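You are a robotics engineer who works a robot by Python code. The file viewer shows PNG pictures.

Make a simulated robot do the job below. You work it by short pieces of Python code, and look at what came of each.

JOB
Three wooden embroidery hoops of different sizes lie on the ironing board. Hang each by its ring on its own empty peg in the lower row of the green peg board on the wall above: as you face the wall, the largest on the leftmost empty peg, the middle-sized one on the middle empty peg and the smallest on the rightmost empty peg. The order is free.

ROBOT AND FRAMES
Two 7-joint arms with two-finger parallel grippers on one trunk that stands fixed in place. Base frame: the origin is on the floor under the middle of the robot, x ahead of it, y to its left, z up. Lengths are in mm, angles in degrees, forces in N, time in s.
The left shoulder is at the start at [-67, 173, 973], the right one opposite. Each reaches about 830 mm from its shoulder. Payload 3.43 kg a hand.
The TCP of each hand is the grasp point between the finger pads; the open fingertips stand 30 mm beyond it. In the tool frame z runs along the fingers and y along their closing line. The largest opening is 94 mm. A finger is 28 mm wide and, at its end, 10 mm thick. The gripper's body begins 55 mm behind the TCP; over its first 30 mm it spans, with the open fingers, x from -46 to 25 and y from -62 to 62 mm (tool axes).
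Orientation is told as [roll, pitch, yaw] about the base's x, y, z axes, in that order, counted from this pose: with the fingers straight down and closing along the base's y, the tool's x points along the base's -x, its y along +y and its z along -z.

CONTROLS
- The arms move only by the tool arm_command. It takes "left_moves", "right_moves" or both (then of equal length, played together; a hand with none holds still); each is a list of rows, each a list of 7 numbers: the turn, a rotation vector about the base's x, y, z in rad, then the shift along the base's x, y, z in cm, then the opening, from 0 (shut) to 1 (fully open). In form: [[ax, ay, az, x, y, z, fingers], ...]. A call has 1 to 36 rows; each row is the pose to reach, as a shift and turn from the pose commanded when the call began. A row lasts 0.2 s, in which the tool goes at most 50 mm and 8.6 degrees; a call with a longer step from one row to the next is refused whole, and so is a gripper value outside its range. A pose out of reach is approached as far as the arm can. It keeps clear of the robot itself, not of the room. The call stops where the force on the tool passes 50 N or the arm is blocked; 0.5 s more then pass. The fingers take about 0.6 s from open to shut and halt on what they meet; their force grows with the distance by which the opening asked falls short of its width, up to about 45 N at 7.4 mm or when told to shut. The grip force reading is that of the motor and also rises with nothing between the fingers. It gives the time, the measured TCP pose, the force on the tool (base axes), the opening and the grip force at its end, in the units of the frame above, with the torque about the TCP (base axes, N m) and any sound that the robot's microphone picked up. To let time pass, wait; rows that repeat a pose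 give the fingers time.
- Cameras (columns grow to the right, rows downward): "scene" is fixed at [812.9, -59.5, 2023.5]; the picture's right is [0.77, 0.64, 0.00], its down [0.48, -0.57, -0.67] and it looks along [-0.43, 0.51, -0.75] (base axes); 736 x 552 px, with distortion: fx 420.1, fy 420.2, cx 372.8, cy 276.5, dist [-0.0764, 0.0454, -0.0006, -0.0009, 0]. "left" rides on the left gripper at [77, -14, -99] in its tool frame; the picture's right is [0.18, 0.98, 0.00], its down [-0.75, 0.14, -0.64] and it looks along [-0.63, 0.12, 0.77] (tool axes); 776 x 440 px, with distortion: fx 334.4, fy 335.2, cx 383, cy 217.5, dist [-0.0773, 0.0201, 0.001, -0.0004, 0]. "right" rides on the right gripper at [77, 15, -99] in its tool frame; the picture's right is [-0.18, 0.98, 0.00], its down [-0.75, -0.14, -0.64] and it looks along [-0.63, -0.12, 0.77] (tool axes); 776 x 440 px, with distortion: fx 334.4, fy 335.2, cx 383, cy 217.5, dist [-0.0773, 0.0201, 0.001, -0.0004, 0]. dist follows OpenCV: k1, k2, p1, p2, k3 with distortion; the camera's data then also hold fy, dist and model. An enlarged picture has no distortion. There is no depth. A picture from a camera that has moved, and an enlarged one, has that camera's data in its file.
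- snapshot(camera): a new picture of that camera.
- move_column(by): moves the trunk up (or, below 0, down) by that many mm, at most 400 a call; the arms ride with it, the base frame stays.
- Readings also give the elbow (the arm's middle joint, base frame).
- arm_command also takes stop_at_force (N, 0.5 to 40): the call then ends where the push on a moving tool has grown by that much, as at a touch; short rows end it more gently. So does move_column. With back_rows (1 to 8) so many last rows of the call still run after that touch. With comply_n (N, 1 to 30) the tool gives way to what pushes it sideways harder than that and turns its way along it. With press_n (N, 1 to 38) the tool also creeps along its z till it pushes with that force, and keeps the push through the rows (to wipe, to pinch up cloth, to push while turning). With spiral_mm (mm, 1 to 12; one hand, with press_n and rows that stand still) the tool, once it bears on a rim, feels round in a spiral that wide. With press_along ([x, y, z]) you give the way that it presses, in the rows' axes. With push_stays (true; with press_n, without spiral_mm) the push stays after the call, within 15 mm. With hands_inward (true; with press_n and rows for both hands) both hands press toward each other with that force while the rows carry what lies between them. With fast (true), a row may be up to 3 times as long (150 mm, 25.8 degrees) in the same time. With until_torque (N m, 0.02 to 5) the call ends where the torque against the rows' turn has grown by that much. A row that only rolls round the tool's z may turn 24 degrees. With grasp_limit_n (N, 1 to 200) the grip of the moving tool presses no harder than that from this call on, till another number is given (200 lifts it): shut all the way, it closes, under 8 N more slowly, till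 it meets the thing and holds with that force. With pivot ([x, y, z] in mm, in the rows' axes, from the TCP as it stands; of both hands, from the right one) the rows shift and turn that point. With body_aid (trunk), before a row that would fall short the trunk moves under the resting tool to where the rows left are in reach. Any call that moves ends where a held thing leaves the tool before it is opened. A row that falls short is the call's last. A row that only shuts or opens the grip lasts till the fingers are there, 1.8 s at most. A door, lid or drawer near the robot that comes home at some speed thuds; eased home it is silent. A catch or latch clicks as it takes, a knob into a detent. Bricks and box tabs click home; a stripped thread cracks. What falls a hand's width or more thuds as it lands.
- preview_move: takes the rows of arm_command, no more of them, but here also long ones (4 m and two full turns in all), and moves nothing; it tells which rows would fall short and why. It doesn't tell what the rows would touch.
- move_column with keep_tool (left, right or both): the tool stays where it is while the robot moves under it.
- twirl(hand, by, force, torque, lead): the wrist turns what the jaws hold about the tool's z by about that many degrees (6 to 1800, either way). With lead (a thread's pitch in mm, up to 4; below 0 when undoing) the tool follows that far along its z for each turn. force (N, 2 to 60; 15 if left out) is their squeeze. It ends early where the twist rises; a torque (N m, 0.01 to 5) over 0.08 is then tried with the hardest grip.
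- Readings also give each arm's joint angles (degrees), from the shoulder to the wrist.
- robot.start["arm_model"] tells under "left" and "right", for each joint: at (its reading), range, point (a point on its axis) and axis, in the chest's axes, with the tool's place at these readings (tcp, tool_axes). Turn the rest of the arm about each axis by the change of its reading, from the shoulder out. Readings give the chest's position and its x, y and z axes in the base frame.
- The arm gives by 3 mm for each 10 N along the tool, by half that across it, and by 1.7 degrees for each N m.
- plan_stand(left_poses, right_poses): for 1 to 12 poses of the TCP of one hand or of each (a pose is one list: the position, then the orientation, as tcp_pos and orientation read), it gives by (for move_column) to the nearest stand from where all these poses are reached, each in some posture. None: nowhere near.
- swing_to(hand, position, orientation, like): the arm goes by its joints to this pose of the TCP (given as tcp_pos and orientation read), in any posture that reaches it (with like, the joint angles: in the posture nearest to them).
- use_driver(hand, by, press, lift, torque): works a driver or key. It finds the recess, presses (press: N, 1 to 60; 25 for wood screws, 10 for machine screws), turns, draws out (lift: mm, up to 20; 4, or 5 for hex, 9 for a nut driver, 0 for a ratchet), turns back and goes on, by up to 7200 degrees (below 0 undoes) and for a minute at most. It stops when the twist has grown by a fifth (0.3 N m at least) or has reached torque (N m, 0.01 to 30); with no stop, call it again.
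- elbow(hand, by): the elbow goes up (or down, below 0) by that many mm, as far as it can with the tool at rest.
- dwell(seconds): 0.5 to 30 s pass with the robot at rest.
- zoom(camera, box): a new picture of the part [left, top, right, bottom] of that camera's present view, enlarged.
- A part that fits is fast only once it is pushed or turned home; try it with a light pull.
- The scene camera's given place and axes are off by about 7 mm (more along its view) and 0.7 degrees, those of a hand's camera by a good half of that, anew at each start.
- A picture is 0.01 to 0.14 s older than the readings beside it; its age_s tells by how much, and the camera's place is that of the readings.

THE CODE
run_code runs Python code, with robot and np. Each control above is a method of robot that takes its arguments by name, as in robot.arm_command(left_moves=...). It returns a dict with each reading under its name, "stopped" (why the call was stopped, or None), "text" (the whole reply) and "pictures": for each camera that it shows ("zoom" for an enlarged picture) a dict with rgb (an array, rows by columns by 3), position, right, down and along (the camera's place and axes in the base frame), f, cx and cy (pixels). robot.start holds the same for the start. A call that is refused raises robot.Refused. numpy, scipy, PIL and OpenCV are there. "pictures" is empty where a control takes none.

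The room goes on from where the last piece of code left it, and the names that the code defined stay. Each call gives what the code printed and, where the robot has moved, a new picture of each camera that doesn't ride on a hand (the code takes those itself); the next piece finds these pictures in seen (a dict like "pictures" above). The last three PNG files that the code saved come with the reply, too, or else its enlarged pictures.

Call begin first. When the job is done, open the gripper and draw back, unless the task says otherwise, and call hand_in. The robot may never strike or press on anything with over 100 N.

Request:
begin()

```text
The code runs in /workdir/runs/start0.
time_s: 0.0
left_tcp_pos: [18.5, 432.6, 1201.3]
left_orientation: [-0.1, -0.1, -0.1]
left_ft_force: [-0.5, 0.4, 0.2]
left_torque: [-0.01, 0.01, 0.03]
left_width: 93.9
left_grasp_force: 0.1
left_joint angles: [47.1, -30.6, -9.1, 83.0, -8.1, 105.2, -61.2]
left_elbow: [-112.7, 187.7, 1294.3]
right_tcp_pos: [286.3, -174.5, 1200.9]
right_orientation: [0.3, 0.1, 0.1]
right_ft_force: [0.1, 0.5, 1.3]
right_torque: [-0.02, 0.0, 0.02]
right_width: 93.8
right_grasp_force: 0.0
right_joint angles: [15.2, 5.6, 52.3, 66.3, -28.3, 112.3, 25.1]
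right_elbow: [39.2, -268.9, 1261.4]
trunk travel left (down, up): [-252.0, 84.0]
chest position: [-96.8, -0.8, 977.0]
chest axes: [[0.9867, 0.0, -0.1624], [0.0, 1.0, 0.0], [0.1624, 0.0, 0.9867]]
at 0 s; pictures: scene
```

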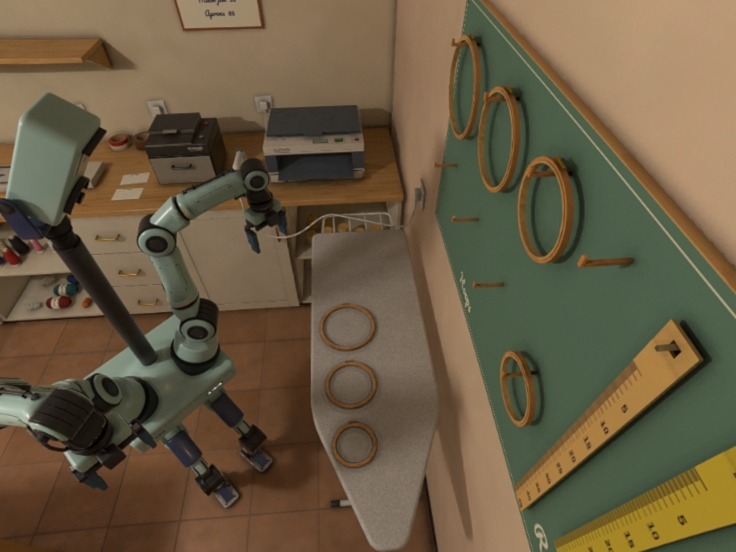

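```python
print(robot.start.keys())
for k,v in robot.start.items():
    if k not in('pictures','text'): print(k,v)
p=robot.start['pictures']['scene']
print({k:v for k,v in p.items() if k!='rgb'})
from PIL import Image
r=robot.zoom(camera='scene',box=[280,280,460,480])
Image.fromarray(r['pictures']['zoom']['rgb']).save('z1.png')
print({k:v for k,v in r['pictures']['zoom'].items() if k!='rgb'})
r=robot.zoom(camera='scene',box=[400,130,660,440])
Image.fromarray(r['pictures']['zoom']['rgb']).save('z2.png')
print({k:v for k,v in r['pictures']['zoom'].items() if k!='rgb'})
```

```text
dict_keys(['stopped', 'text', 'time_s', 'left_tcp_pos', 'left_orientation', 'left_ft_force', 'left_torque', 'left_width', 'left_grasp_force', 'left_joint angles', 'left_elbow', 'right_tcp_pos', 'right_orientation', 'right_ft_force', 'right_torque', 'right_width', 'right_grasp_force', 'right_joint angles', 'right_elbow', 'trunk travel left (down, up)', 'chest position', 'chest axes', 'pictures', 'arm_model'])
stopped None
time_s 0.0
left_tcp_pos [18.5, 432.6, 1201.3]
left_orientation [-0.1, -0.1, -0.1]
left_ft_force [-0.5, 0.4, 0.2]
left_torque [-0.01, 0.01, 0.03]
left_width 93.9
left_grasp_force 0.1
left_joint angles [47.1, -30.6, -9.1, 83.0, -8.1, 105.2, -61.2]
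left_elbow [-112.7, 187.7, 1294.3]
right_tcp_pos [286.3, -174.5, 1200.9]
right_orientation [0.3, 0.1, 0.1]
right_ft_force [0.1, 0.5, 1.3]
right_torque [-0.02, 0.0, 0.02]
right_width 93.8
right_grasp_force 0.0
right_joint angles [15.2, 5.6, 52.3, 66.3, -28.3, 112.3, 25.1]
right_elbow [39.2, -268.9, 1261.4]
trunk travel left (down, up) [-252.0, 84.0]
chest position [-96.8, -0.8, 977.0]
chest axes [[0.9867, 0.0, -0.1624], [0.0, 1.0, 0.0], [0.1624, 0.0, 0.9867]]
arm_model {'left': {'at': [47.15, -30.59, -9.12, 82.98, -8.06, 105.2, -61.19], 'range': [[-129.0, 129.0], [-84.0, 118.0], [-147.0, 147.0], [2.0, 147.0], [-164.0, 164.0], [-115.0, 115.0], [-172.0, 172.0]], 'point': [[30.0, 119.2, -148.5], [30.0, 173.4, 0.0], [-3.5, 168.1, 90.6], [-65.2, 186.1, 309.8], [-39.7, 261.0, 373.7], [44.5, 432.1, 441.3], [55.8, 432.1, 372.2]], 'axis': [[0.0, 0.3429, 0.9394], [-0.7331, 0.6389, -0.2332], [0.3461, 0.0552, -0.9366], [-0.8166, 0.5092, -0.2717], [-0.4162, -0.8457, -0.3342], [-0.8647, 0.4818, -0.1424], [-0.1624, 0.0001, 0.9867]], 'slides': [False, False, False, False, False, False, False], 'tcp': [77.8, 432.1, 239.0], 'tool_axes': [[-0.9867, -0.0001, -0.1624], [-0.0001, 1.0, -0.0002], [0.1624, -0.0001, -0.9867]]}, 'right': {'at': [15.16, 5.62, 52.31, 66.28, -28.25, 112.27, 25.12], 'range': [[-129.0, 129.0], [-84.0, 118.0], [-147.0, 147.0], [2.0, 147.0], [-164.0, 164.0], [-115.0, 115.0], [-172.0, 172.0]], 'point': [[30.0, -119.2, -148.5], [30.0, -173.4, 0.0], [39.1, -208.8, 89.6], [88.7, -270.3, 303.9], [153.3, -253.3, 380.5], [308.1, -174.0, 483.9], [319.5, -173.9, 414.8]], 'axis': [[0.0, 0.3429, -0.9394], [0.2616, 0.9067, 0.331], [0.0946, -0.3653, 0.9261], [-0.6002, 0.7213, 0.3458], [0.7652, 0.3918, 0.5109], [-0.4184, 0.9057, -0.068], [0.1628, 0.0012, -0.9867]], 'slides': [False, False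, False, False, False, False, False], 'tcp': [341.5, -173.8, 281.6], 'tool_axes': [[-0.9867, 0.0008, -0.1628], [0.0006, 1.0, 0.0013], [0.1628, 0.0012, -0.9867]]}}
{'position': array([ 812.9,  -59.5, 2023.5]), 'right': array([0.7699, 0.6382, 0.    ]), 'down': array([ 0.4757, -0.5739, -0.6666]), 'along': array([-0.4254,  0.5132, -0.7454]), 'f': 420.1, 'cx': 372.8, 'cy': 276.5, 'fy': 420.2, 'dist': array([-0.0764,  0.0454, -0.0006, -0.0009,  0.    ]), 'model': 'radial', 'age_s': 0.095}
{'position': array([ 812.9,  -59.5, 2023.5]), 'right': array([0.7699, 0.6382, 0.    ]), 'down': array([ 0.4757, -0.5739, -0.6666]), 'along': array([-0.4254,  0.5132, -0.7454]), 'f': 1133.8, 'cx': 375.3, 'cy': -9.6, 'age_s': 0.095}
{'position': array([ 812.9,  -59.5, 2023.5]), 'right': array([0.7699, 0.6382, 0.    ]), 'down': array([ 0.4757, -0.5739, -0.6666]), 'along': array([-0.4254,  0.5132, -0.7454]), 'f': 722.4, 'cx': 89.1, 'cy': 259.5, 'age_s': 0.095}
at 0 s; pictures: z1.png, z2.png
```

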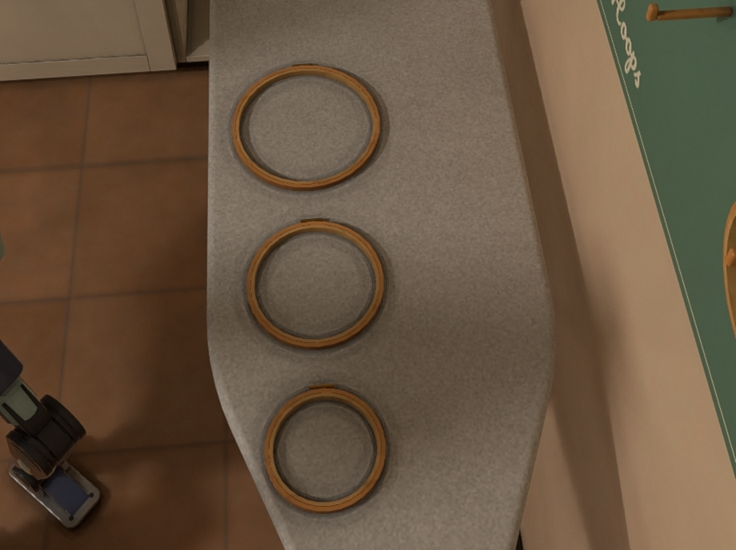

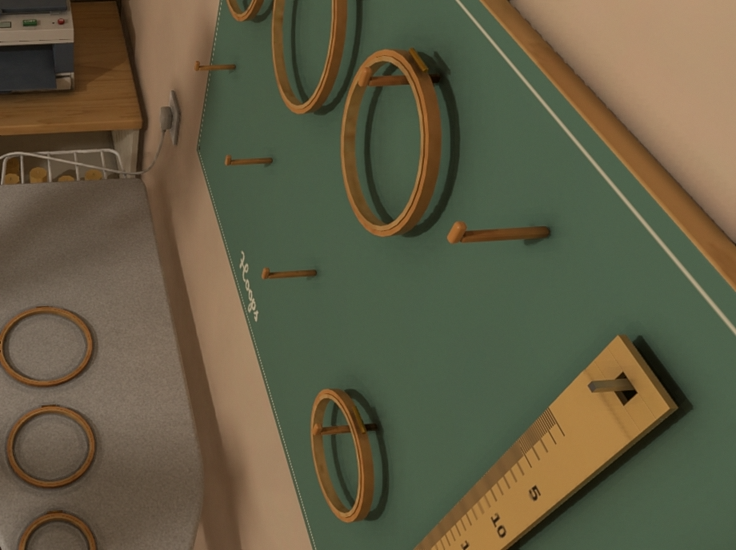

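```python
import cv2, pickle
from scipy.spatial.transform import Rotation as Rot
def save(p,name):
    Image.fromarray(p['rgb']).save(name)
def ray(p,u,v):
    fy=p.get('fy',p['f'])
    if 'dist' in p:
        K=np.array([[p['f'],0,p['cx']],[0,fy,p['cy']],[0,0,1.]])
        x,y=cv2.undistortPointsIter(np.array([[[u,v]]],float),K,np.array(p['dist'],float),None,None,(3,50,1e-9))[0,0]
    else:
        x=(u-p['cx'])/p['f'];y=(v-p['cy'])/fy
    d=np.array(p['along'])+x*np.array(p['right'])+y*np.array(p['down'])
    return np.array(p['position'],float),d/np.linalg.norm(d)
def onz(p,u,v,z):
    o,d=ray(p,u,v);return o+d*(z-o[2])/d[2]
def proj(p,X):
    X=np.atleast_2d(X)-np.array(p['position'])
    c=np.stack([X@np.array(p['right']),X@np.array(p['down']),X@np.array(p['along'])],1)
    fy=p.get('fy',p['f'])
    K=np.array([[p['f'],0,p['cx']],[0,fy,p['cy']],[0,0,1.]])
    return cv2.projectPoints(c,np.zeros(3),np.zeros(3),K,np.array(p.get('dist',np.zeros(5)),float))[0][:,0]
def tri(rays):
    A=np.zeros((3,3));b=np.zeros(3)
    for o,d in rays:
        M=np.eye(3)-np.outer(d,d);A+=M;b+=M@o
    X=np.linalg.solve(A,b)
    return X,[float(np.linalg.norm(np.cross(X-o,d))) for o,d in rays]
S0=robot.start['pictures']['scene']
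L0=robot.snapshot(camera='left')['pictures']['left'];save(L0,'l.png')
R0=robot.snapshot(camera='right')['pictures']['right'];save(R0,'r.png')
print({k:v for k,v in R0.items() if k!='rgb'})
for z in (800,850,900):
    print(z,[onz(S0,u,v,z).round() for u,v in [(348,327),(351,385),(355,444)]])
```

```text
{'position': array([ 207.8, -158.7, 1300.6]), 'right': array([0.1855, 0.9827, 0.0014]), 'down': array([ 0.7533, -0.1432,  0.6418]), 'along': array([ 0.6309, -0.118 , -0.7668]), 'f': 334.4, 'cx': 383.0, 'cy': 217.5, 'fy': 335.2, 'dist': array([-0.0773,  0.0201,  0.001 , -0.0004,  0.    ]), 'model': 'radial', 'age_s': 0.031}
800 [array([200., 543., 800.]), array([357., 381., 800.]), array([492., 247., 800.])]
850 [array([225., 518., 850.]), array([376., 363., 850.]), array([505., 235., 850.])]
900 [array([250., 494., 900.]), array([395., 345., 900.]), array([518., 222., 900.])]
at 0 s; pictures: l.png, r.png
```

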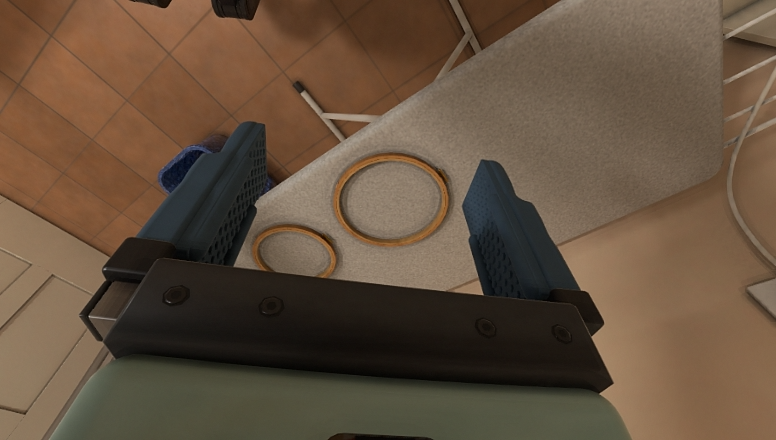

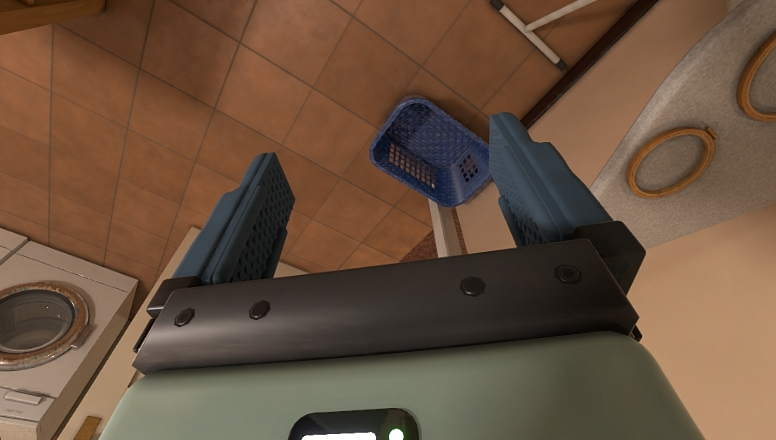

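```python
print(tri([ray(S0,348,327),ray(L0,391,200)]))
print(tri([ray(S0,351,385),ray(L0,294,254)]))
print(tri([ray(S0,355,444),ray(R0,671,163)]))
z=robot.zoom(camera='left',box=[310,130,480,260])['pictures']['zoom'];save(z,'z1.png')
z=robot.zoom(camera='right',box=[600,100,760,220])['pictures']['zoom'];save(z,'z2.png')
z=robot.zoom(camera='scene',box=[420,200,530,310])['pictures']['zoom'];save(z,'z3.png')
```

```text
(array([245.01784127, 492.28816753, 890.80325404]), [5.363198378703332, 5.363198378703382])
(array([390.93248768, 344.89170214, 892.51435602]), [3.1402110601007855, 3.1402110601006505])
(array([518.75042069, 219.9100979 , 892.04120063]), [4.963933338373911, 4.963933338373918])
at 0 s; pictures: z1.png, z2.png, z3.png
```

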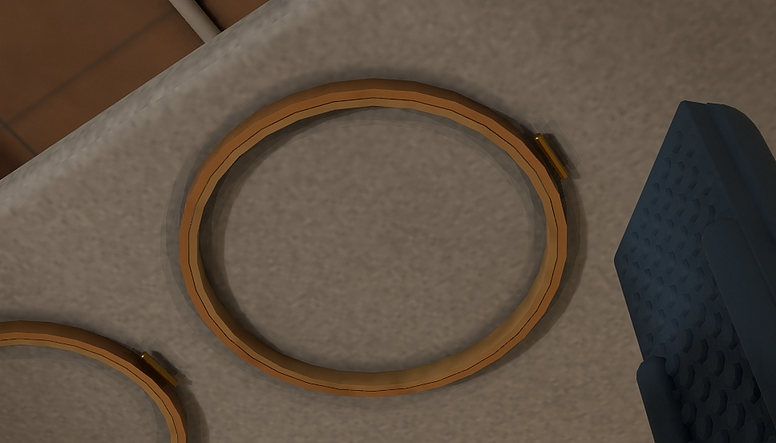

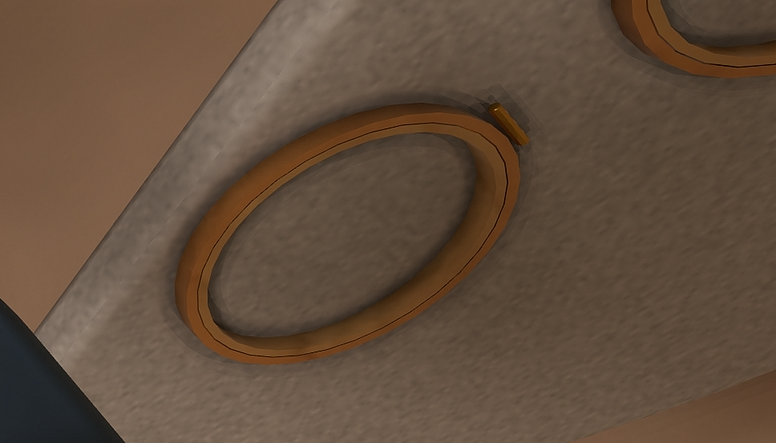

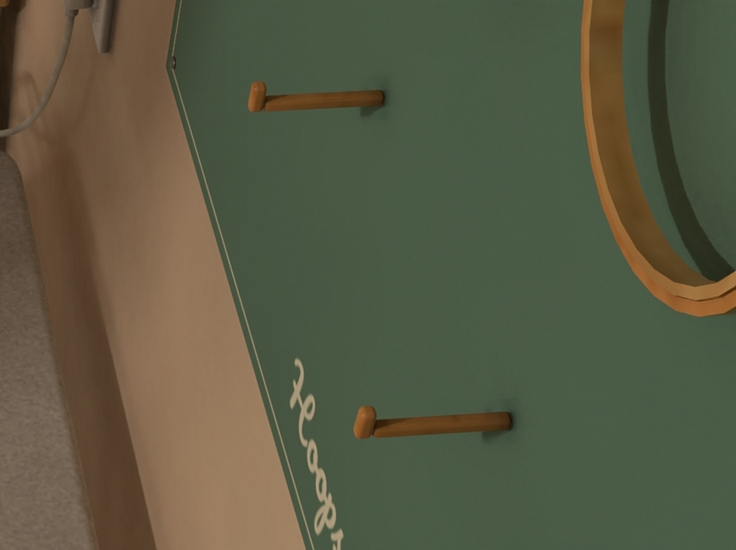

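```python
print('skirting',[onz(R0,u,v,0).round() for u,v in [(520,120),(640,2)]])
print('board edge near',[onz(S0,u,v,880).round() for u,v in [(312,240),(311,400),(372,545)]])
print('board edge far',[onz(S0,u,v,880).round() for u,v in [(404,232),(438,400),(408,540)]])
n=np.array([0.707,0.707,0]);
def onplane(p,u,v,n,d):
    o,dd=ray(p,u,v);return o+dd*(d-o@n)/(dd@n)
for d in (760,800,840):
    print(d,[onplane(S0,u,v,n,d).round() for u,v in [(457,166),(478,219),(503,285),(535,372),(632,261)]])
```

```text
skirting [array([867., 297.,   0.]), array([493., 690.,   0.])]
board edge near [array([-149.,  723.,  880.]), array([330., 242., 880.]), array([702.,  72., 880.])]
board edge far [array([104., 994., 880.]), array([614., 478., 880.]), array([761., 134., 880.])]
760 [array([ 493.,  582., 1565.]), array([ 604.,  471., 1563.]), array([ 706.,  369., 1559.]), array([ 806.,  269., 1555.]), array([ 827.,  248., 1788.])]
800 [array([ 437.,  694., 1484.]), array([ 567.,  565., 1482.]), array([ 687.,  445., 1478.]), array([ 805.,  327., 1473.]), array([ 830.,  302., 1746.])]
840 [array([ 381.,  807., 1403.]), array([ 530.,  658., 1401.]), array([ 668.,  520., 1396.]), array([ 803.,  385., 1390.]), array([ 832.,  356., 1705.])]
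at 0 s; pictures: none, as the robot has not moved
```

```python
RD=np.diag([-1.,1,-1])
def o2R(o): return Rot.from_euler('xyz',o,degrees=True).as_matrix()@RD
def R2o(R): return Rot.from_matrix(R@RD.T).as_euler('xyz',degrees=True)
state=dict(robot.start)
grip={'left':1.0,'right':1.0}
def upd(r):
    global state
    state.update({k:v for k,v in r.items() if k!='pictures'});return r
def pose(h='left'): return np.array(state[h+'_tcp_pos'],float),o2R(state[h+'_orientation'])
def mkrows(h,P,R,g=None,step=30,astep=6,hold=0,frm=None):
    p0,R0_=pose(h) if frm is None else frm
    if P is None:P=p0
    if R is None:R=R0_
    if g is None:g=grip[h]
    rv=Rot.from_matrix(R@R0_.T).as_rotvec();d=np.array(P,float)-p0
    N=int(max(1,np.ceil(np.linalg.norm(d)/step),np.ceil(np.degrees(np.linalg.norm(rv))/astep)))
    rows=[[*(rv*i/N),*(d*i/N/10),g] for i in range(1,N+1)]
    rows+= [rows[-1]]*hold
    return [[float(x) for x in r] for r in rows]
def show(r,h='left'):
    print('stop:',r.get('stopped'),'| pos',r.get(h+'_tcp_pos'),'ori',r.get(h+'_orientation'),'F',r.get(h+'_ft_force'),'T',r.get(h+'_torque'),'w',r.get(h+'_width'),'gf',r.get(h+'_grasp_force'),'q',r.get(h+'_joint angles'),'elbow',r.get(h+'_elbow'))
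    for k in r:
        if 'sound' in k or 'short' in k or 'heard' in k: print(k,r[k])
def go(P=None,R=None,g=None,h='left',step=30,astep=6,hold=0,**kw):
    rows=mkrows(h,P,R,g,step,astep,hold)
    assert len(rows)<=36,len(rows)
    r=upd(robot.arm_command(**{h+'_moves':rows},**kw))
    if g is not None: grip[h]=g
    show(r,h);return r
def prev(P=None,R=None,h='left',**kw):
    r=robot.preview_move(**{h+'_moves':mkrows(h,P,R,None,**kw)});print(r['text']);return r
def snap(c='left',name=None):
    p=robot.snapshot(camera=c)['pictures'][c]
    if name: save(p,name)
    return p
def zoom(c,box,name=None):
    p=robot.zoom(camera=c,box=[int(b) for b in box])['pictures']['zoom']
    if name: save(p,name)
    return p
Rlook=o2R([0,-55,45]);print(Rlook.round(2))
prev([250,450,1280],Rlook)
```

```text
[[-0.41 -0.71  0.58]
 [-0.41  0.71  0.58]
 [-0.82 -0.   -0.57]]
every row is in reach
at 0 s; pictures: scene
```

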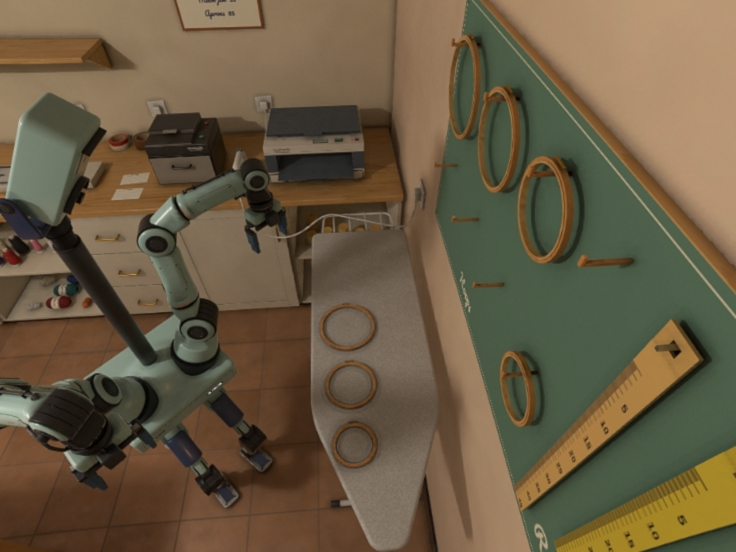

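```python
r=go([280,440,1280],o2R([0,-70,45]))
print(r['text'])
L1=snap('left','l.png')
```

```text
stop: None | pos [279.9, 439.4, 1280.7] ori [-0.1, -70.1, 45.2] F [-0.4, 0.3, 0.0] T [-0.01, 0.0, 0.03] w 93.9 gf 0.0 q [72.4, -41.2, 26.0, 100.7, 16.5, 25.4, -5.6] elbow [-59.7, 91.6, 1286.2]
time_s: 3.4
left_tcp_pos: [279.9, 439.4, 1280.7]
left_orientation: [-0.1, -70.1, 45.2]
left_ft_force: [-0.4, 0.3, 0.0]
left_torque: [-0.01, 0.0, 0.03]
left_width: 93.9
left_grasp_force: 0.0
left_joint angles: [72.4, -41.2, 26.0, 100.7, 16.5, 25.4, -5.6]
left_elbow: [-59.7, 91.6, 1286.2]
right_tcp_pos: [286.2, -174.5, 1200.9]
right_orientation: [0.3, 0.1, 0.1]
right_ft_force: [-0.6, -0.4, 0.0]
right_torque: [-0.01, 0.01, 0.0]
right_width: 93.8
right_grasp_force: 0.1
right_joint angles: [15.3, 5.5, 52.3, 66.5, -28.2, 112.1, 25.1]
right_elbow: [39.3, -269.8, 1263.1]
left joints allow a turn about the tool's z of: [230.0, -220.0]
trunk travel left (down, up): [-252.0, 84.0]
chest position: [-96.7, -0.8, 977.4]
chest axes: [[0.9868, 0.0, -0.1621], [0.0, 1.0, 0.0], [0.1621, 0.0, 0.9868]]
at 3 s; pictures: scene, l.png
```

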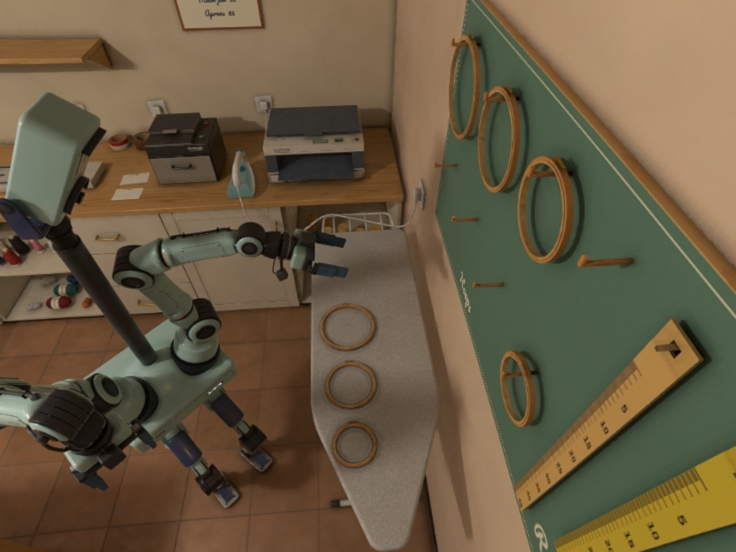

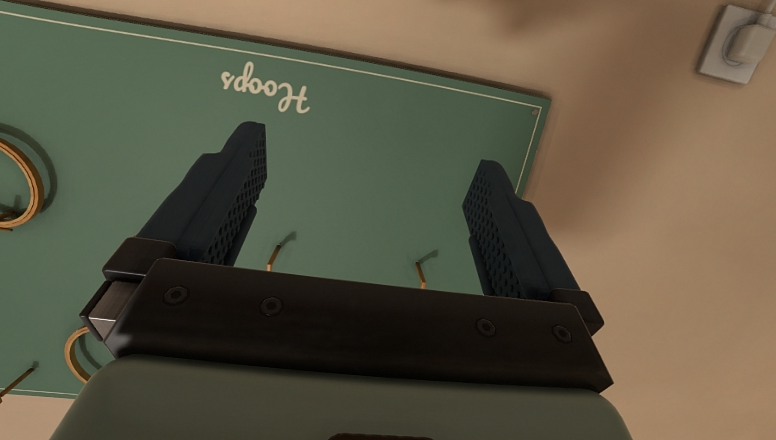

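```python
r=go([370,450,1330],o2R([0,-85,45]))
L2=snap('left','l.png')
```

```text
stop: None | pos [371.9, 450.2, 1329.3] ori [-2.0, -84.7, 46.8] F [0.2, 0.1, -0.4] T [0.01, -0.01, -0.02] w 93.9 gf 0.0 q [90.7, -36.2, 43.4, 88.5, 16.6, 11.5, 1.7] elbow [10.8, 111.6, 1284.7]
at 5 s; pictures: scene, l.png
```

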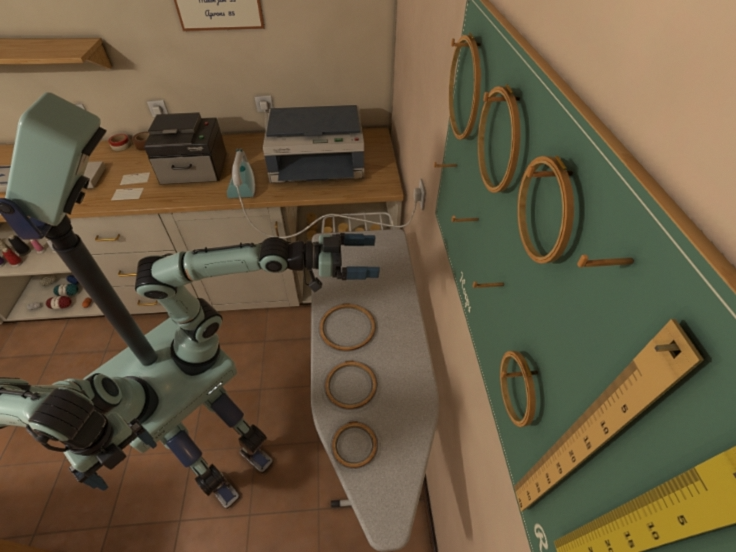

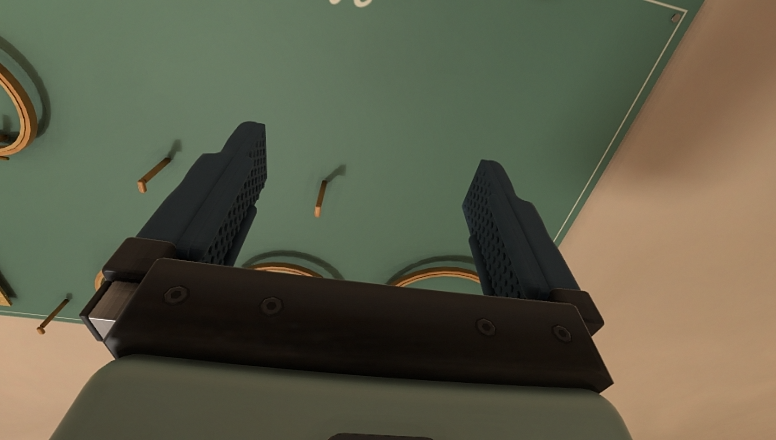

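```python
print('p2 base',tri([ray(S0,478,219),ray(L2,324,181),ray(L1,279,245)]))
print('p3 base',tri([ray(S0,503,285),ray(L2,168,159)]))
print('p1 base',tri([ray(S0,457,166),ray(L1,418,263)]))
Z2a=zoom('left',[280,160,380,230],'z1.png')
Z3a=zoom('left',[110,135,210,205],'z2.png')
```

```text
p2 base (array([ 560.76581866,  588.05254127, 1456.34583067]), [5.4922863389342975, 2.980667306961898, 2.6426306473054453])
p3 base (array([ 683.0206221 ,  462.43418292, 1456.03628867]), [1.7044011356666153, 1.7044011356668003])
p1 base (array([ 421.59844908,  729.39894648, 1456.84081282]), [2.5555190417715017, 2.55551904177136])
at 5 s; pictures: z1.png, z2.png
```

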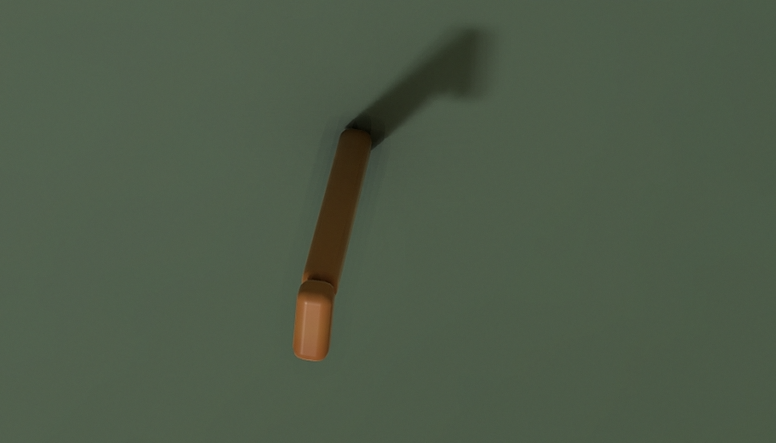

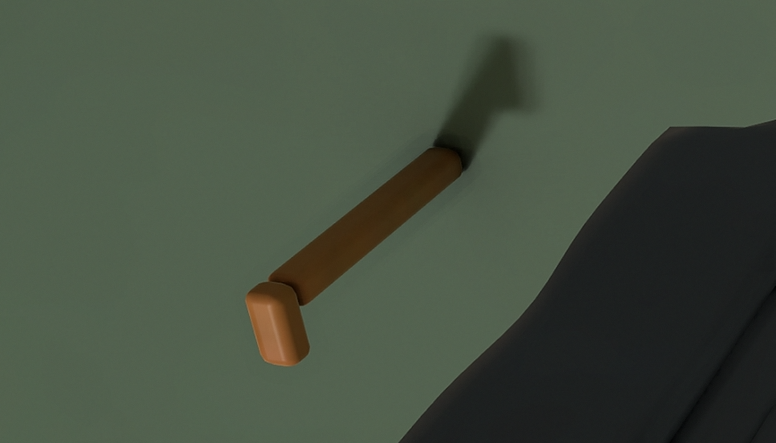

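```python
n=np.array([0.7135,0.7006,0]);t=np.array([-n[1],n[0],0]);up=np.array([0,0,1.])
PB=[np.array([421.6,729.4,1456.5]),np.array([560.8,588,1456.3]),np.array([683,462.4,1456])]
Rs=[82,70,57]
Rh=np.stack([-up,t,n],1)
def Rroll(a): return Rh@Rot.from_euler('z',a,degrees=True).as_matrix()
for i in range(3):
    c=PB[i]-n*50-up*(Rs[i]-25)
    for nm,P,R in [('right',c-t*Rs[i],Rh),('left',c+t*Rs[i],Rh),('bottom',c-up*Rs[i],Rroll(90)),('bottom2',c-up*Rs[i],Rroll(-90))]:
        r=robot.plan_stand(left_poses=[[*map(float,P),*map(float,R2o(R))]])
        print(i,nm,P.round(),r['text'])
```

```text
solution.py:74: UserWarning: Gimbal lock detected. Setting third angle to zero since it is not possible to uniquely determine all angles.
0 right [ 443.  636. 1400.] by: None
0 left [ 328.  753. 1400.] by: None
0 bottom [ 386.  694. 1318.] by: None
0 bottom2 [ 386.  694. 1318.] by: None
1 right [ 574.  503. 1411.] by: None
1 left [ 476.  603. 1411.] by: None
1 bottom [ 525.  553. 1341.] by: None
1 bottom2 [ 525.  553. 1341.] by: None
2 right [ 687.  387. 1424.] by: None
2 left [ 607.  468. 1424.] by: None
2 bottom [ 647.  427. 1367.] by: None
2 bottom2 [ 647.  427. 1367.] by: None
at 5 s; pictures: scene
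```

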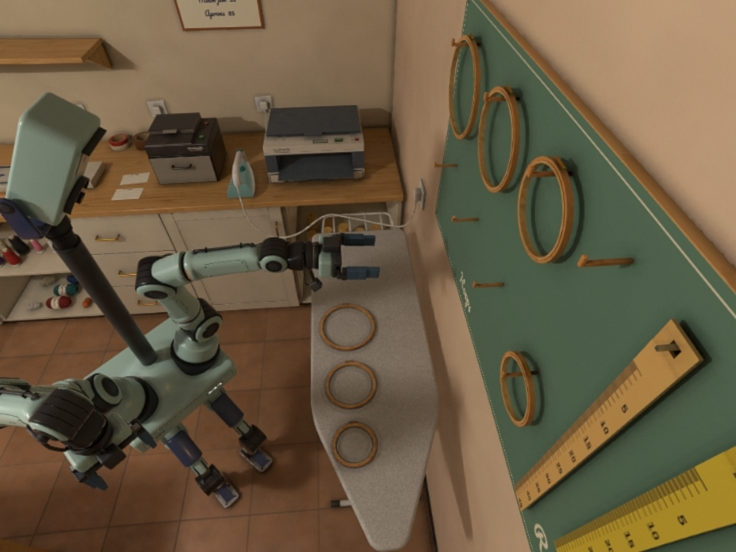

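```python
import warnings;warnings.filterwarnings('ignore')
print(robot.plan_stand(left_poses=[[370,450,1330,0,-85,45]])['text'])
print(robot.plan_stand(left_poses=[[450,500,1330,0,-85,45]])['text'])
print(robot.plan_stand(left_poses=[[525,553,1341,0,-85,45]])['text'])
for i in range(3):
    c=PB[i]-n*50-up*(Rs[i]-25)
    for nm,P,R in [('right',c-t*Rs[i],Rh),('left',c+t*Rs[i],Rh),('bottom',c-up*Rs[i],Rroll(90))]:
        print(i,nm,P.round(),R2o(R).round(),end=' ');prev(P,R)
```

```text
by: 0.0
by: 0.0
by: None
0 right [ 443.  636. 1400.] [ 44. -90.   0.] left hand would fall short: row 8 (row 8: the arm is stretched; short by 25.0 mm and 1.0 degrees; the last pose is in reach with the trunk moved by 50.0 mm; with body_aid the robot looks for a place from which the rows are in reach)
0 left [ 328.  753. 1400.] [ 44. -90.   0.] left hand would fall short: row 10, 11 (row 10: the arm is stretched; short by 21.0 mm and 0.0 degrees; the last pose is in reach with the trunk moved by 50.0 mm; with body_aid the robot looks for a place from which the rows are in reach)
0 bottom [ 386.  694. 1318.] [ 90.  -0. -46.] every row is in reach
1 right [ 574.  503. 1411.] [ 44. -90.   0.] left hand would fall short: row 6, 7, 8 (row 6: the arm is stretched; short by 14.0 mm and 0.0 degrees; no clear posture reaches the last pose from here; with body_aid the robot looks for a place from which the rows are in reach)
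1 left [ 476.  603. 1411.] [ 44. -90.   0.] left hand would fall short: row 6, 7 (row 6: the arm is stretched; short by 9.0 mm and 0.0 degrees; the last pose is in reach with the trunk moved by 50.0 mm; with body_aid the robot looks for a place from which the rows are in reach)
1 bottom [ 525.  553. 1341.] [ 90.  -0. -46.] every row is in reach
2 right [ 687.  387. 1424.] [ 44. -90.   0.] left hand would fall short: row 7, 8, 9, 10, 11, 12 (row 7: the arm is stretched; short by 20.0 mm and 0.0 degrees; no clear posture reaches the last pose from here; with body_aid the robot looks for a place from which the rows are in reach)
2 left [ 607.  468. 1424.] [ 44. -90.   0.] left hand would fall short: row 6, 7, 8, 9 (row 6: the arm is stretched; short by 12.0 mm and 0.0 degrees; no clear posture reaches the last pose from here; with body_aid the robot looks for a place from which the rows are in reach)
2 bottom [ 647.  427. 1367.] [ 90.  -0. -46.] left hand would fall short: row 11, 12, 13, 14, 15, 16 (row 11: the arm is stretched; short by 7.0 mm and 2.0 degrees; no clear posture reaches the last pose from here; with body_aid the robot looks for a place from which the rows are in reach)
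at 5 s; pictures: scene
```

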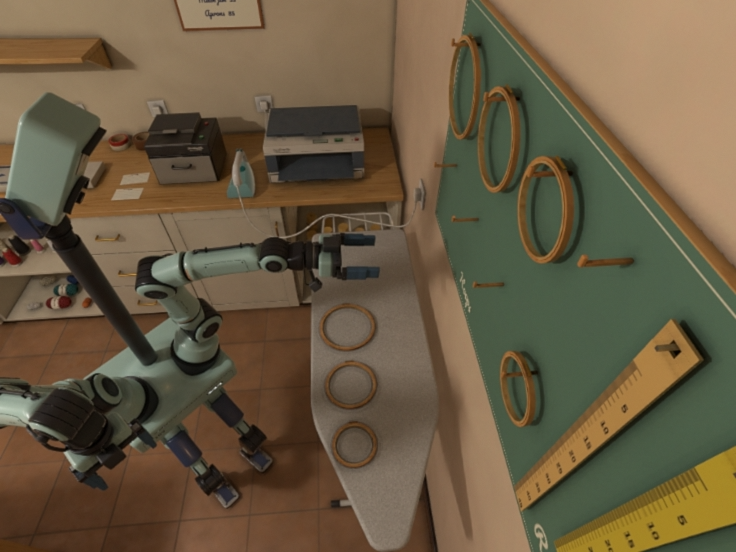

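```python
r=upd(robot.move_column(by=40));print(r['text'])
r=upd(robot.move_column(by=44));print(r['text'])
L3=snap('left','l.png')
```

```text
time_s: 6.2
left_tcp_pos: [368.7, 450.1, 1369.6]
left_orientation: [-2.2, -84.9, 47.1]
left_ft_force: [0.6, -0.9, -1.2]
left_torque: [0.01, 0.0, -0.02]
left_width: 93.9
left_grasp_force: 0.0
left_joint angles: [87.6, -35.7, 42.7, 91.3, 7.9, 10.6, 7.8]
left_elbow: [4.3, 111.4, 1325.6]
right_tcp_pos: [283.6, -174.5, 1239.6]
right_orientation: [0.3, 0.0, 0.1]
right_ft_force: [0.3, -0.1, 0.0]
right_torque: [-0.02, -0.03, 0.0]
right_width: 93.8
right_grasp_force: 0.0
right_joint angles: [-0.5, 2.5, 31.5, 70.4, -23.8, 109.8, 23.0]
right_elbow: [30.4, -265.3, 1312.7]
trunk travel left (down, up): [-292.0, 44.0]
chest position: [-84.9, 1.5, 1018.3]
chest axes: [[0.9911, 0.0, -0.1329], [0.0, 1.0, 0.0], [0.1329, 0.0, 0.9911]]
time_s: 7.5
left_tcp_pos: [366.9, 449.9, 1413.2]
left_orientation: [-1.6, -84.9, 46.5]
left_ft_force: [0.2, 0.9, 0.5]
left_torque: [-0.01, 0.02, -0.03]
left_width: 93.9
left_grasp_force: 0.0
left_joint angles: [83.3, -35.9, 40.8, 97.2, -0.8, 8.9, 12.3]
left_elbow: [3.7, 111.2, 1377.7]
right_tcp_pos: [284.3, -173.9, 1283.9]
right_orientation: [0.2, 0.0, 0.1]
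right_ft_force: [0.0, 0.0, 0.8]
right_torque: [0.0, -0.06, 0.03]
right_width: 93.8
right_grasp_force: 0.0
right_joint angles: [-4.9, -0.8, 23.7, 78.4, -20.1, 107.5, 22.7]
right_elbow: [24.9, -269.8, 1368.6]
trunk travel left (down, up): [-335.0, 0.0]
chest position: [-51.8, 0.4, 1062.0]
chest axes: [[0.9978, 0.0, -0.067], [0.0, 1.0, 0.0], [0.067, 0.0, 0.9978]]
at 7 s; pictures: scene, l.png
```

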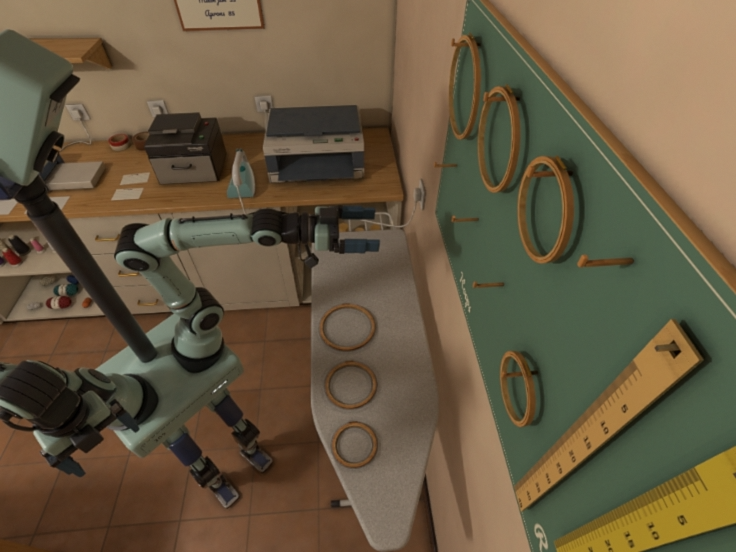

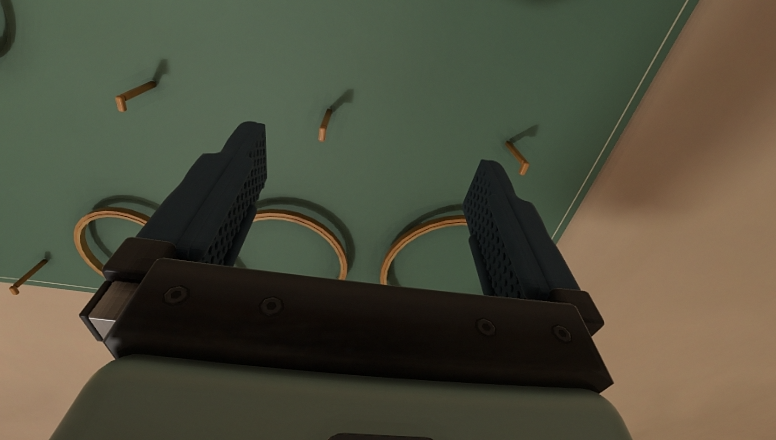

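```python
Z1b=zoom('left',[470,122,570,192],'z1.png')
Z2b=zoom('left',[280,90,380,160],'z2.png')
Z3b=zoom('left',[90,60,190,130],'z3.png')
```

```text
at 7 s; pictures: z1.png, z2.png, z3.png
```

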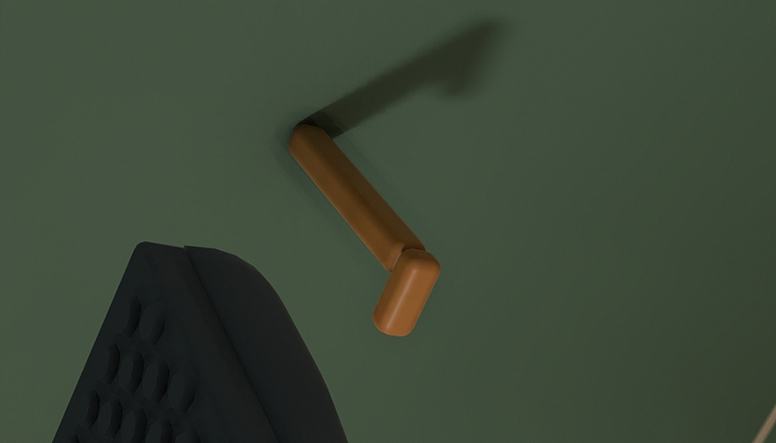

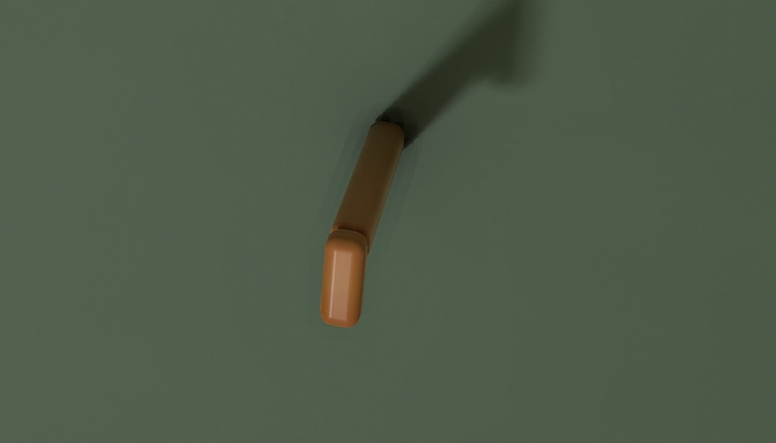

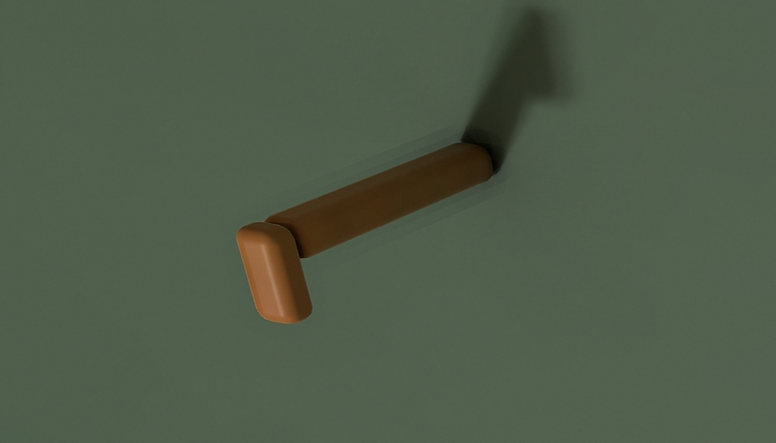

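```python
Rv=o2R([0,-72,45])
go([560,330,1420],Rv)
L4=snap('left','l.png')
for i in range(3): print(proj(L4,PB[i]-n*30))
```

```text
stop: None | pos [563.3, 329.7, 1421.0] ori [0.9, -71.7, 44.4] F [-0.2, -0.4, -1.1] T [0.0, 0.01, -0.03] w 93.9 gf 0.1 q [-10.0, 30.1, 21.7, 33.5, -91.2, 72.8, 48.8] elbow [182.4, 221.8, 1309.4]
[[725.972139   240.08173829]]
[[560.16921977 213.78074859]]
[[372.56727553 185.37101507]]
at 13 s; pictures: scene, l.png
```

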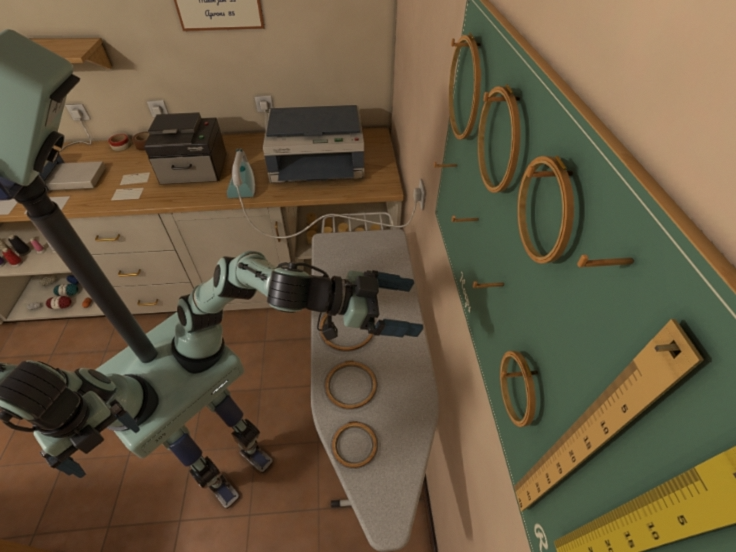

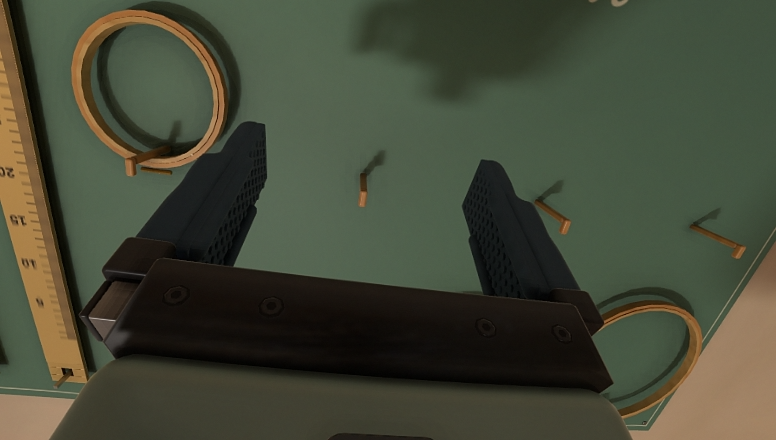

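```python
Z1c=zoom('left',[670,205,770,275],'z1.png')
Z2c=zoom('left',[505,180,605,250],'z2.png')
Z3c=zoom('left',[315,155,415,225],'z3.png')
```

```text
at 13 s; pictures: z1.png, z2.png, z3.png
```

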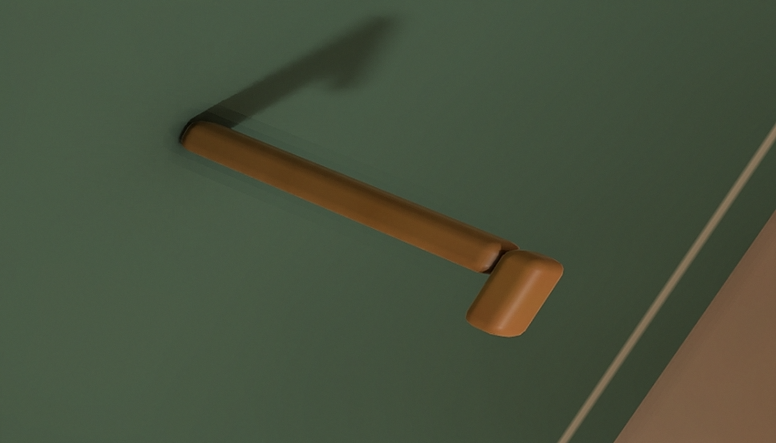

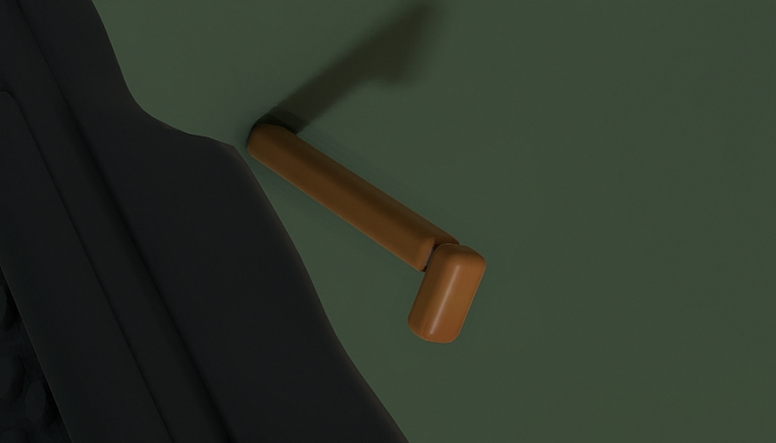

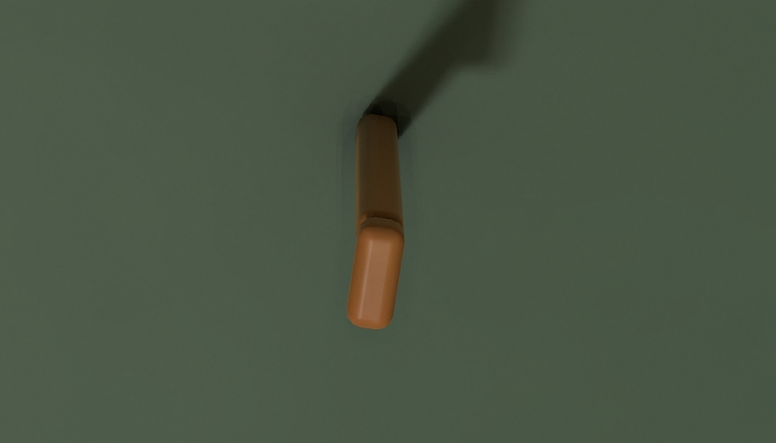

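```python
obsK=[[(Z1b,407,292),(Z1c,515,293)],[(Z2a,314,321),(Z2b,343,281),(Z2c,447,294)],[(Z3a,278,324),(Z3b,275,273),(Z3c,376,276)]]
obsB=[[(Z1b,308,139),(Z1c,201,137)],[(Z2a,355,141),(Z2b,387,137),(Z2c,269,142)],[(Z3a,445,163),(Z3b,475,161),(Z3c,378,132)]]
np.set_printoptions(precision=1,suppress=True)
K=[];B=[]
for i in range(3):
    k,e=tri([ray(*o) for o in obsK[i]]);b,e2=tri([ray(*o) for o in obsB[i]])
    K.append(k);B.append(b)
    print(i,'knob',k,np.round(e,1),'base',b,np.round(e2,1),'d',k-b, 'n',k@n,b@n,'t',k@t,b@t)
d=B[0]-B[2];print(np.degrees(np.arctan2(d[1],d[0]))-90)
print('knob w',42/Z3c['f']*np.linalg.norm(K[2]-Z3c['position']),'h',104/Z3c['f']*np.linalg.norm(K[2]-Z3c['position']))
```

```text
0 knob [ 389.6  693.8 1462. ] [0.9 0.9] base [ 427.5  731.9 1458. ] [0.8 0.8] d [-37.9 -38.    3.9] n 764.086674954714 817.7500782211466 t 222.1122674953716 222.67466322131193
1 knob [ 529.2  552.9 1463.6] [0.8 1.2 1.3] base [ 567.1  590.3 1459. ] [0.6 0.8 0.9] d [-37.8 -37.4   4.6] n 764.9656975431694 818.1684698073402 t 23.72450583524709 23.90137700843699
2 knob [ 655.2  425.3 1464.3] [0.6 0.9 0.9] base [ 692.8  462.8 1459.9] [0.7 1.  1.3] d [-37.6 -37.5   4.4] n 765.4714646877297 818.5474017272663 t -155.5656561127425 -155.1501304479232
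44.59824998562311
knob w 5.3253251204438525 h 13.186519345860969
at 13 s; pictures: none, as the robot has not moved
```

```python
a=np.radians(44.6);n=np.array([np.cos(a),np.sin(a),0]);t=np.array([-n[1],n[0],0])
Rh=np.stack([-up,t,n],1)
for i in range(3):
    for dz,dn in ((0,47),(25,47)):
        P=B[i]-n*dn-up*(2*Rs[i]-8-dz)
        print(i,P.round(),end=' ');prev(P,Rroll(90))
for c in ([245,492],[391,345],[519,220]):
    P=np.array([*c,915.])-t*70
    print(P,end=' ');prev(P,o2R([0,0,45]))
```

```text
0 [ 394.  699. 1302.] every row is in reach
0 [ 394.  699. 1327.] every row is in reach
1 [ 534.  557. 1327.] every row is in reach
1 [ 534.  557. 1352.] every row is in reach
2 [ 659.  430. 1354.] every row is in reach
2 [ 659.  430. 1379.] left hand would fall short: row 14, 15, 16 (row 14: the arm is stretched; short by 5.0 mm and 3.0 degrees; no clear posture reaches the last pose from here; with body_aid the robot looks for a place from which the rows are in reach)
[294.2 442.2 915. ] every row is in reach
[440.2 295.2 915. ] every row is in reach
[568.2 170.2 915. ] every row is in reach
at 13 s; pictures: scene
```

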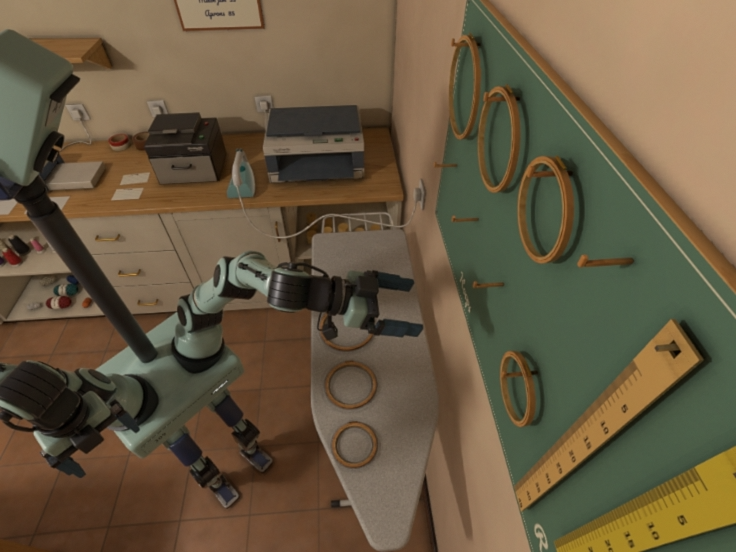

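```python
Rdn=o2R([0,0,44.6])
prev([400,260,1060],o2R([0,10,44.6]))
go([400,260,1060],o2R([0,10,44.6]))
H1=snap('left','l.png')
```

```text
every row is in reach
stop: None | pos [398.9, 260.9, 1059.1] ori [-0.2, 9.6, 45.0] F [-0.9, 0.3, 0.0] T [0.01, -0.03, 0.04] w 93.9 gf 0.1 q [20.9, 19.0, 22.6, 87.2, -20.6, 79.1, 50.7] elbow [130.1, 311.1, 1313.1]
at 16 s; pictures: scene, l.png
```

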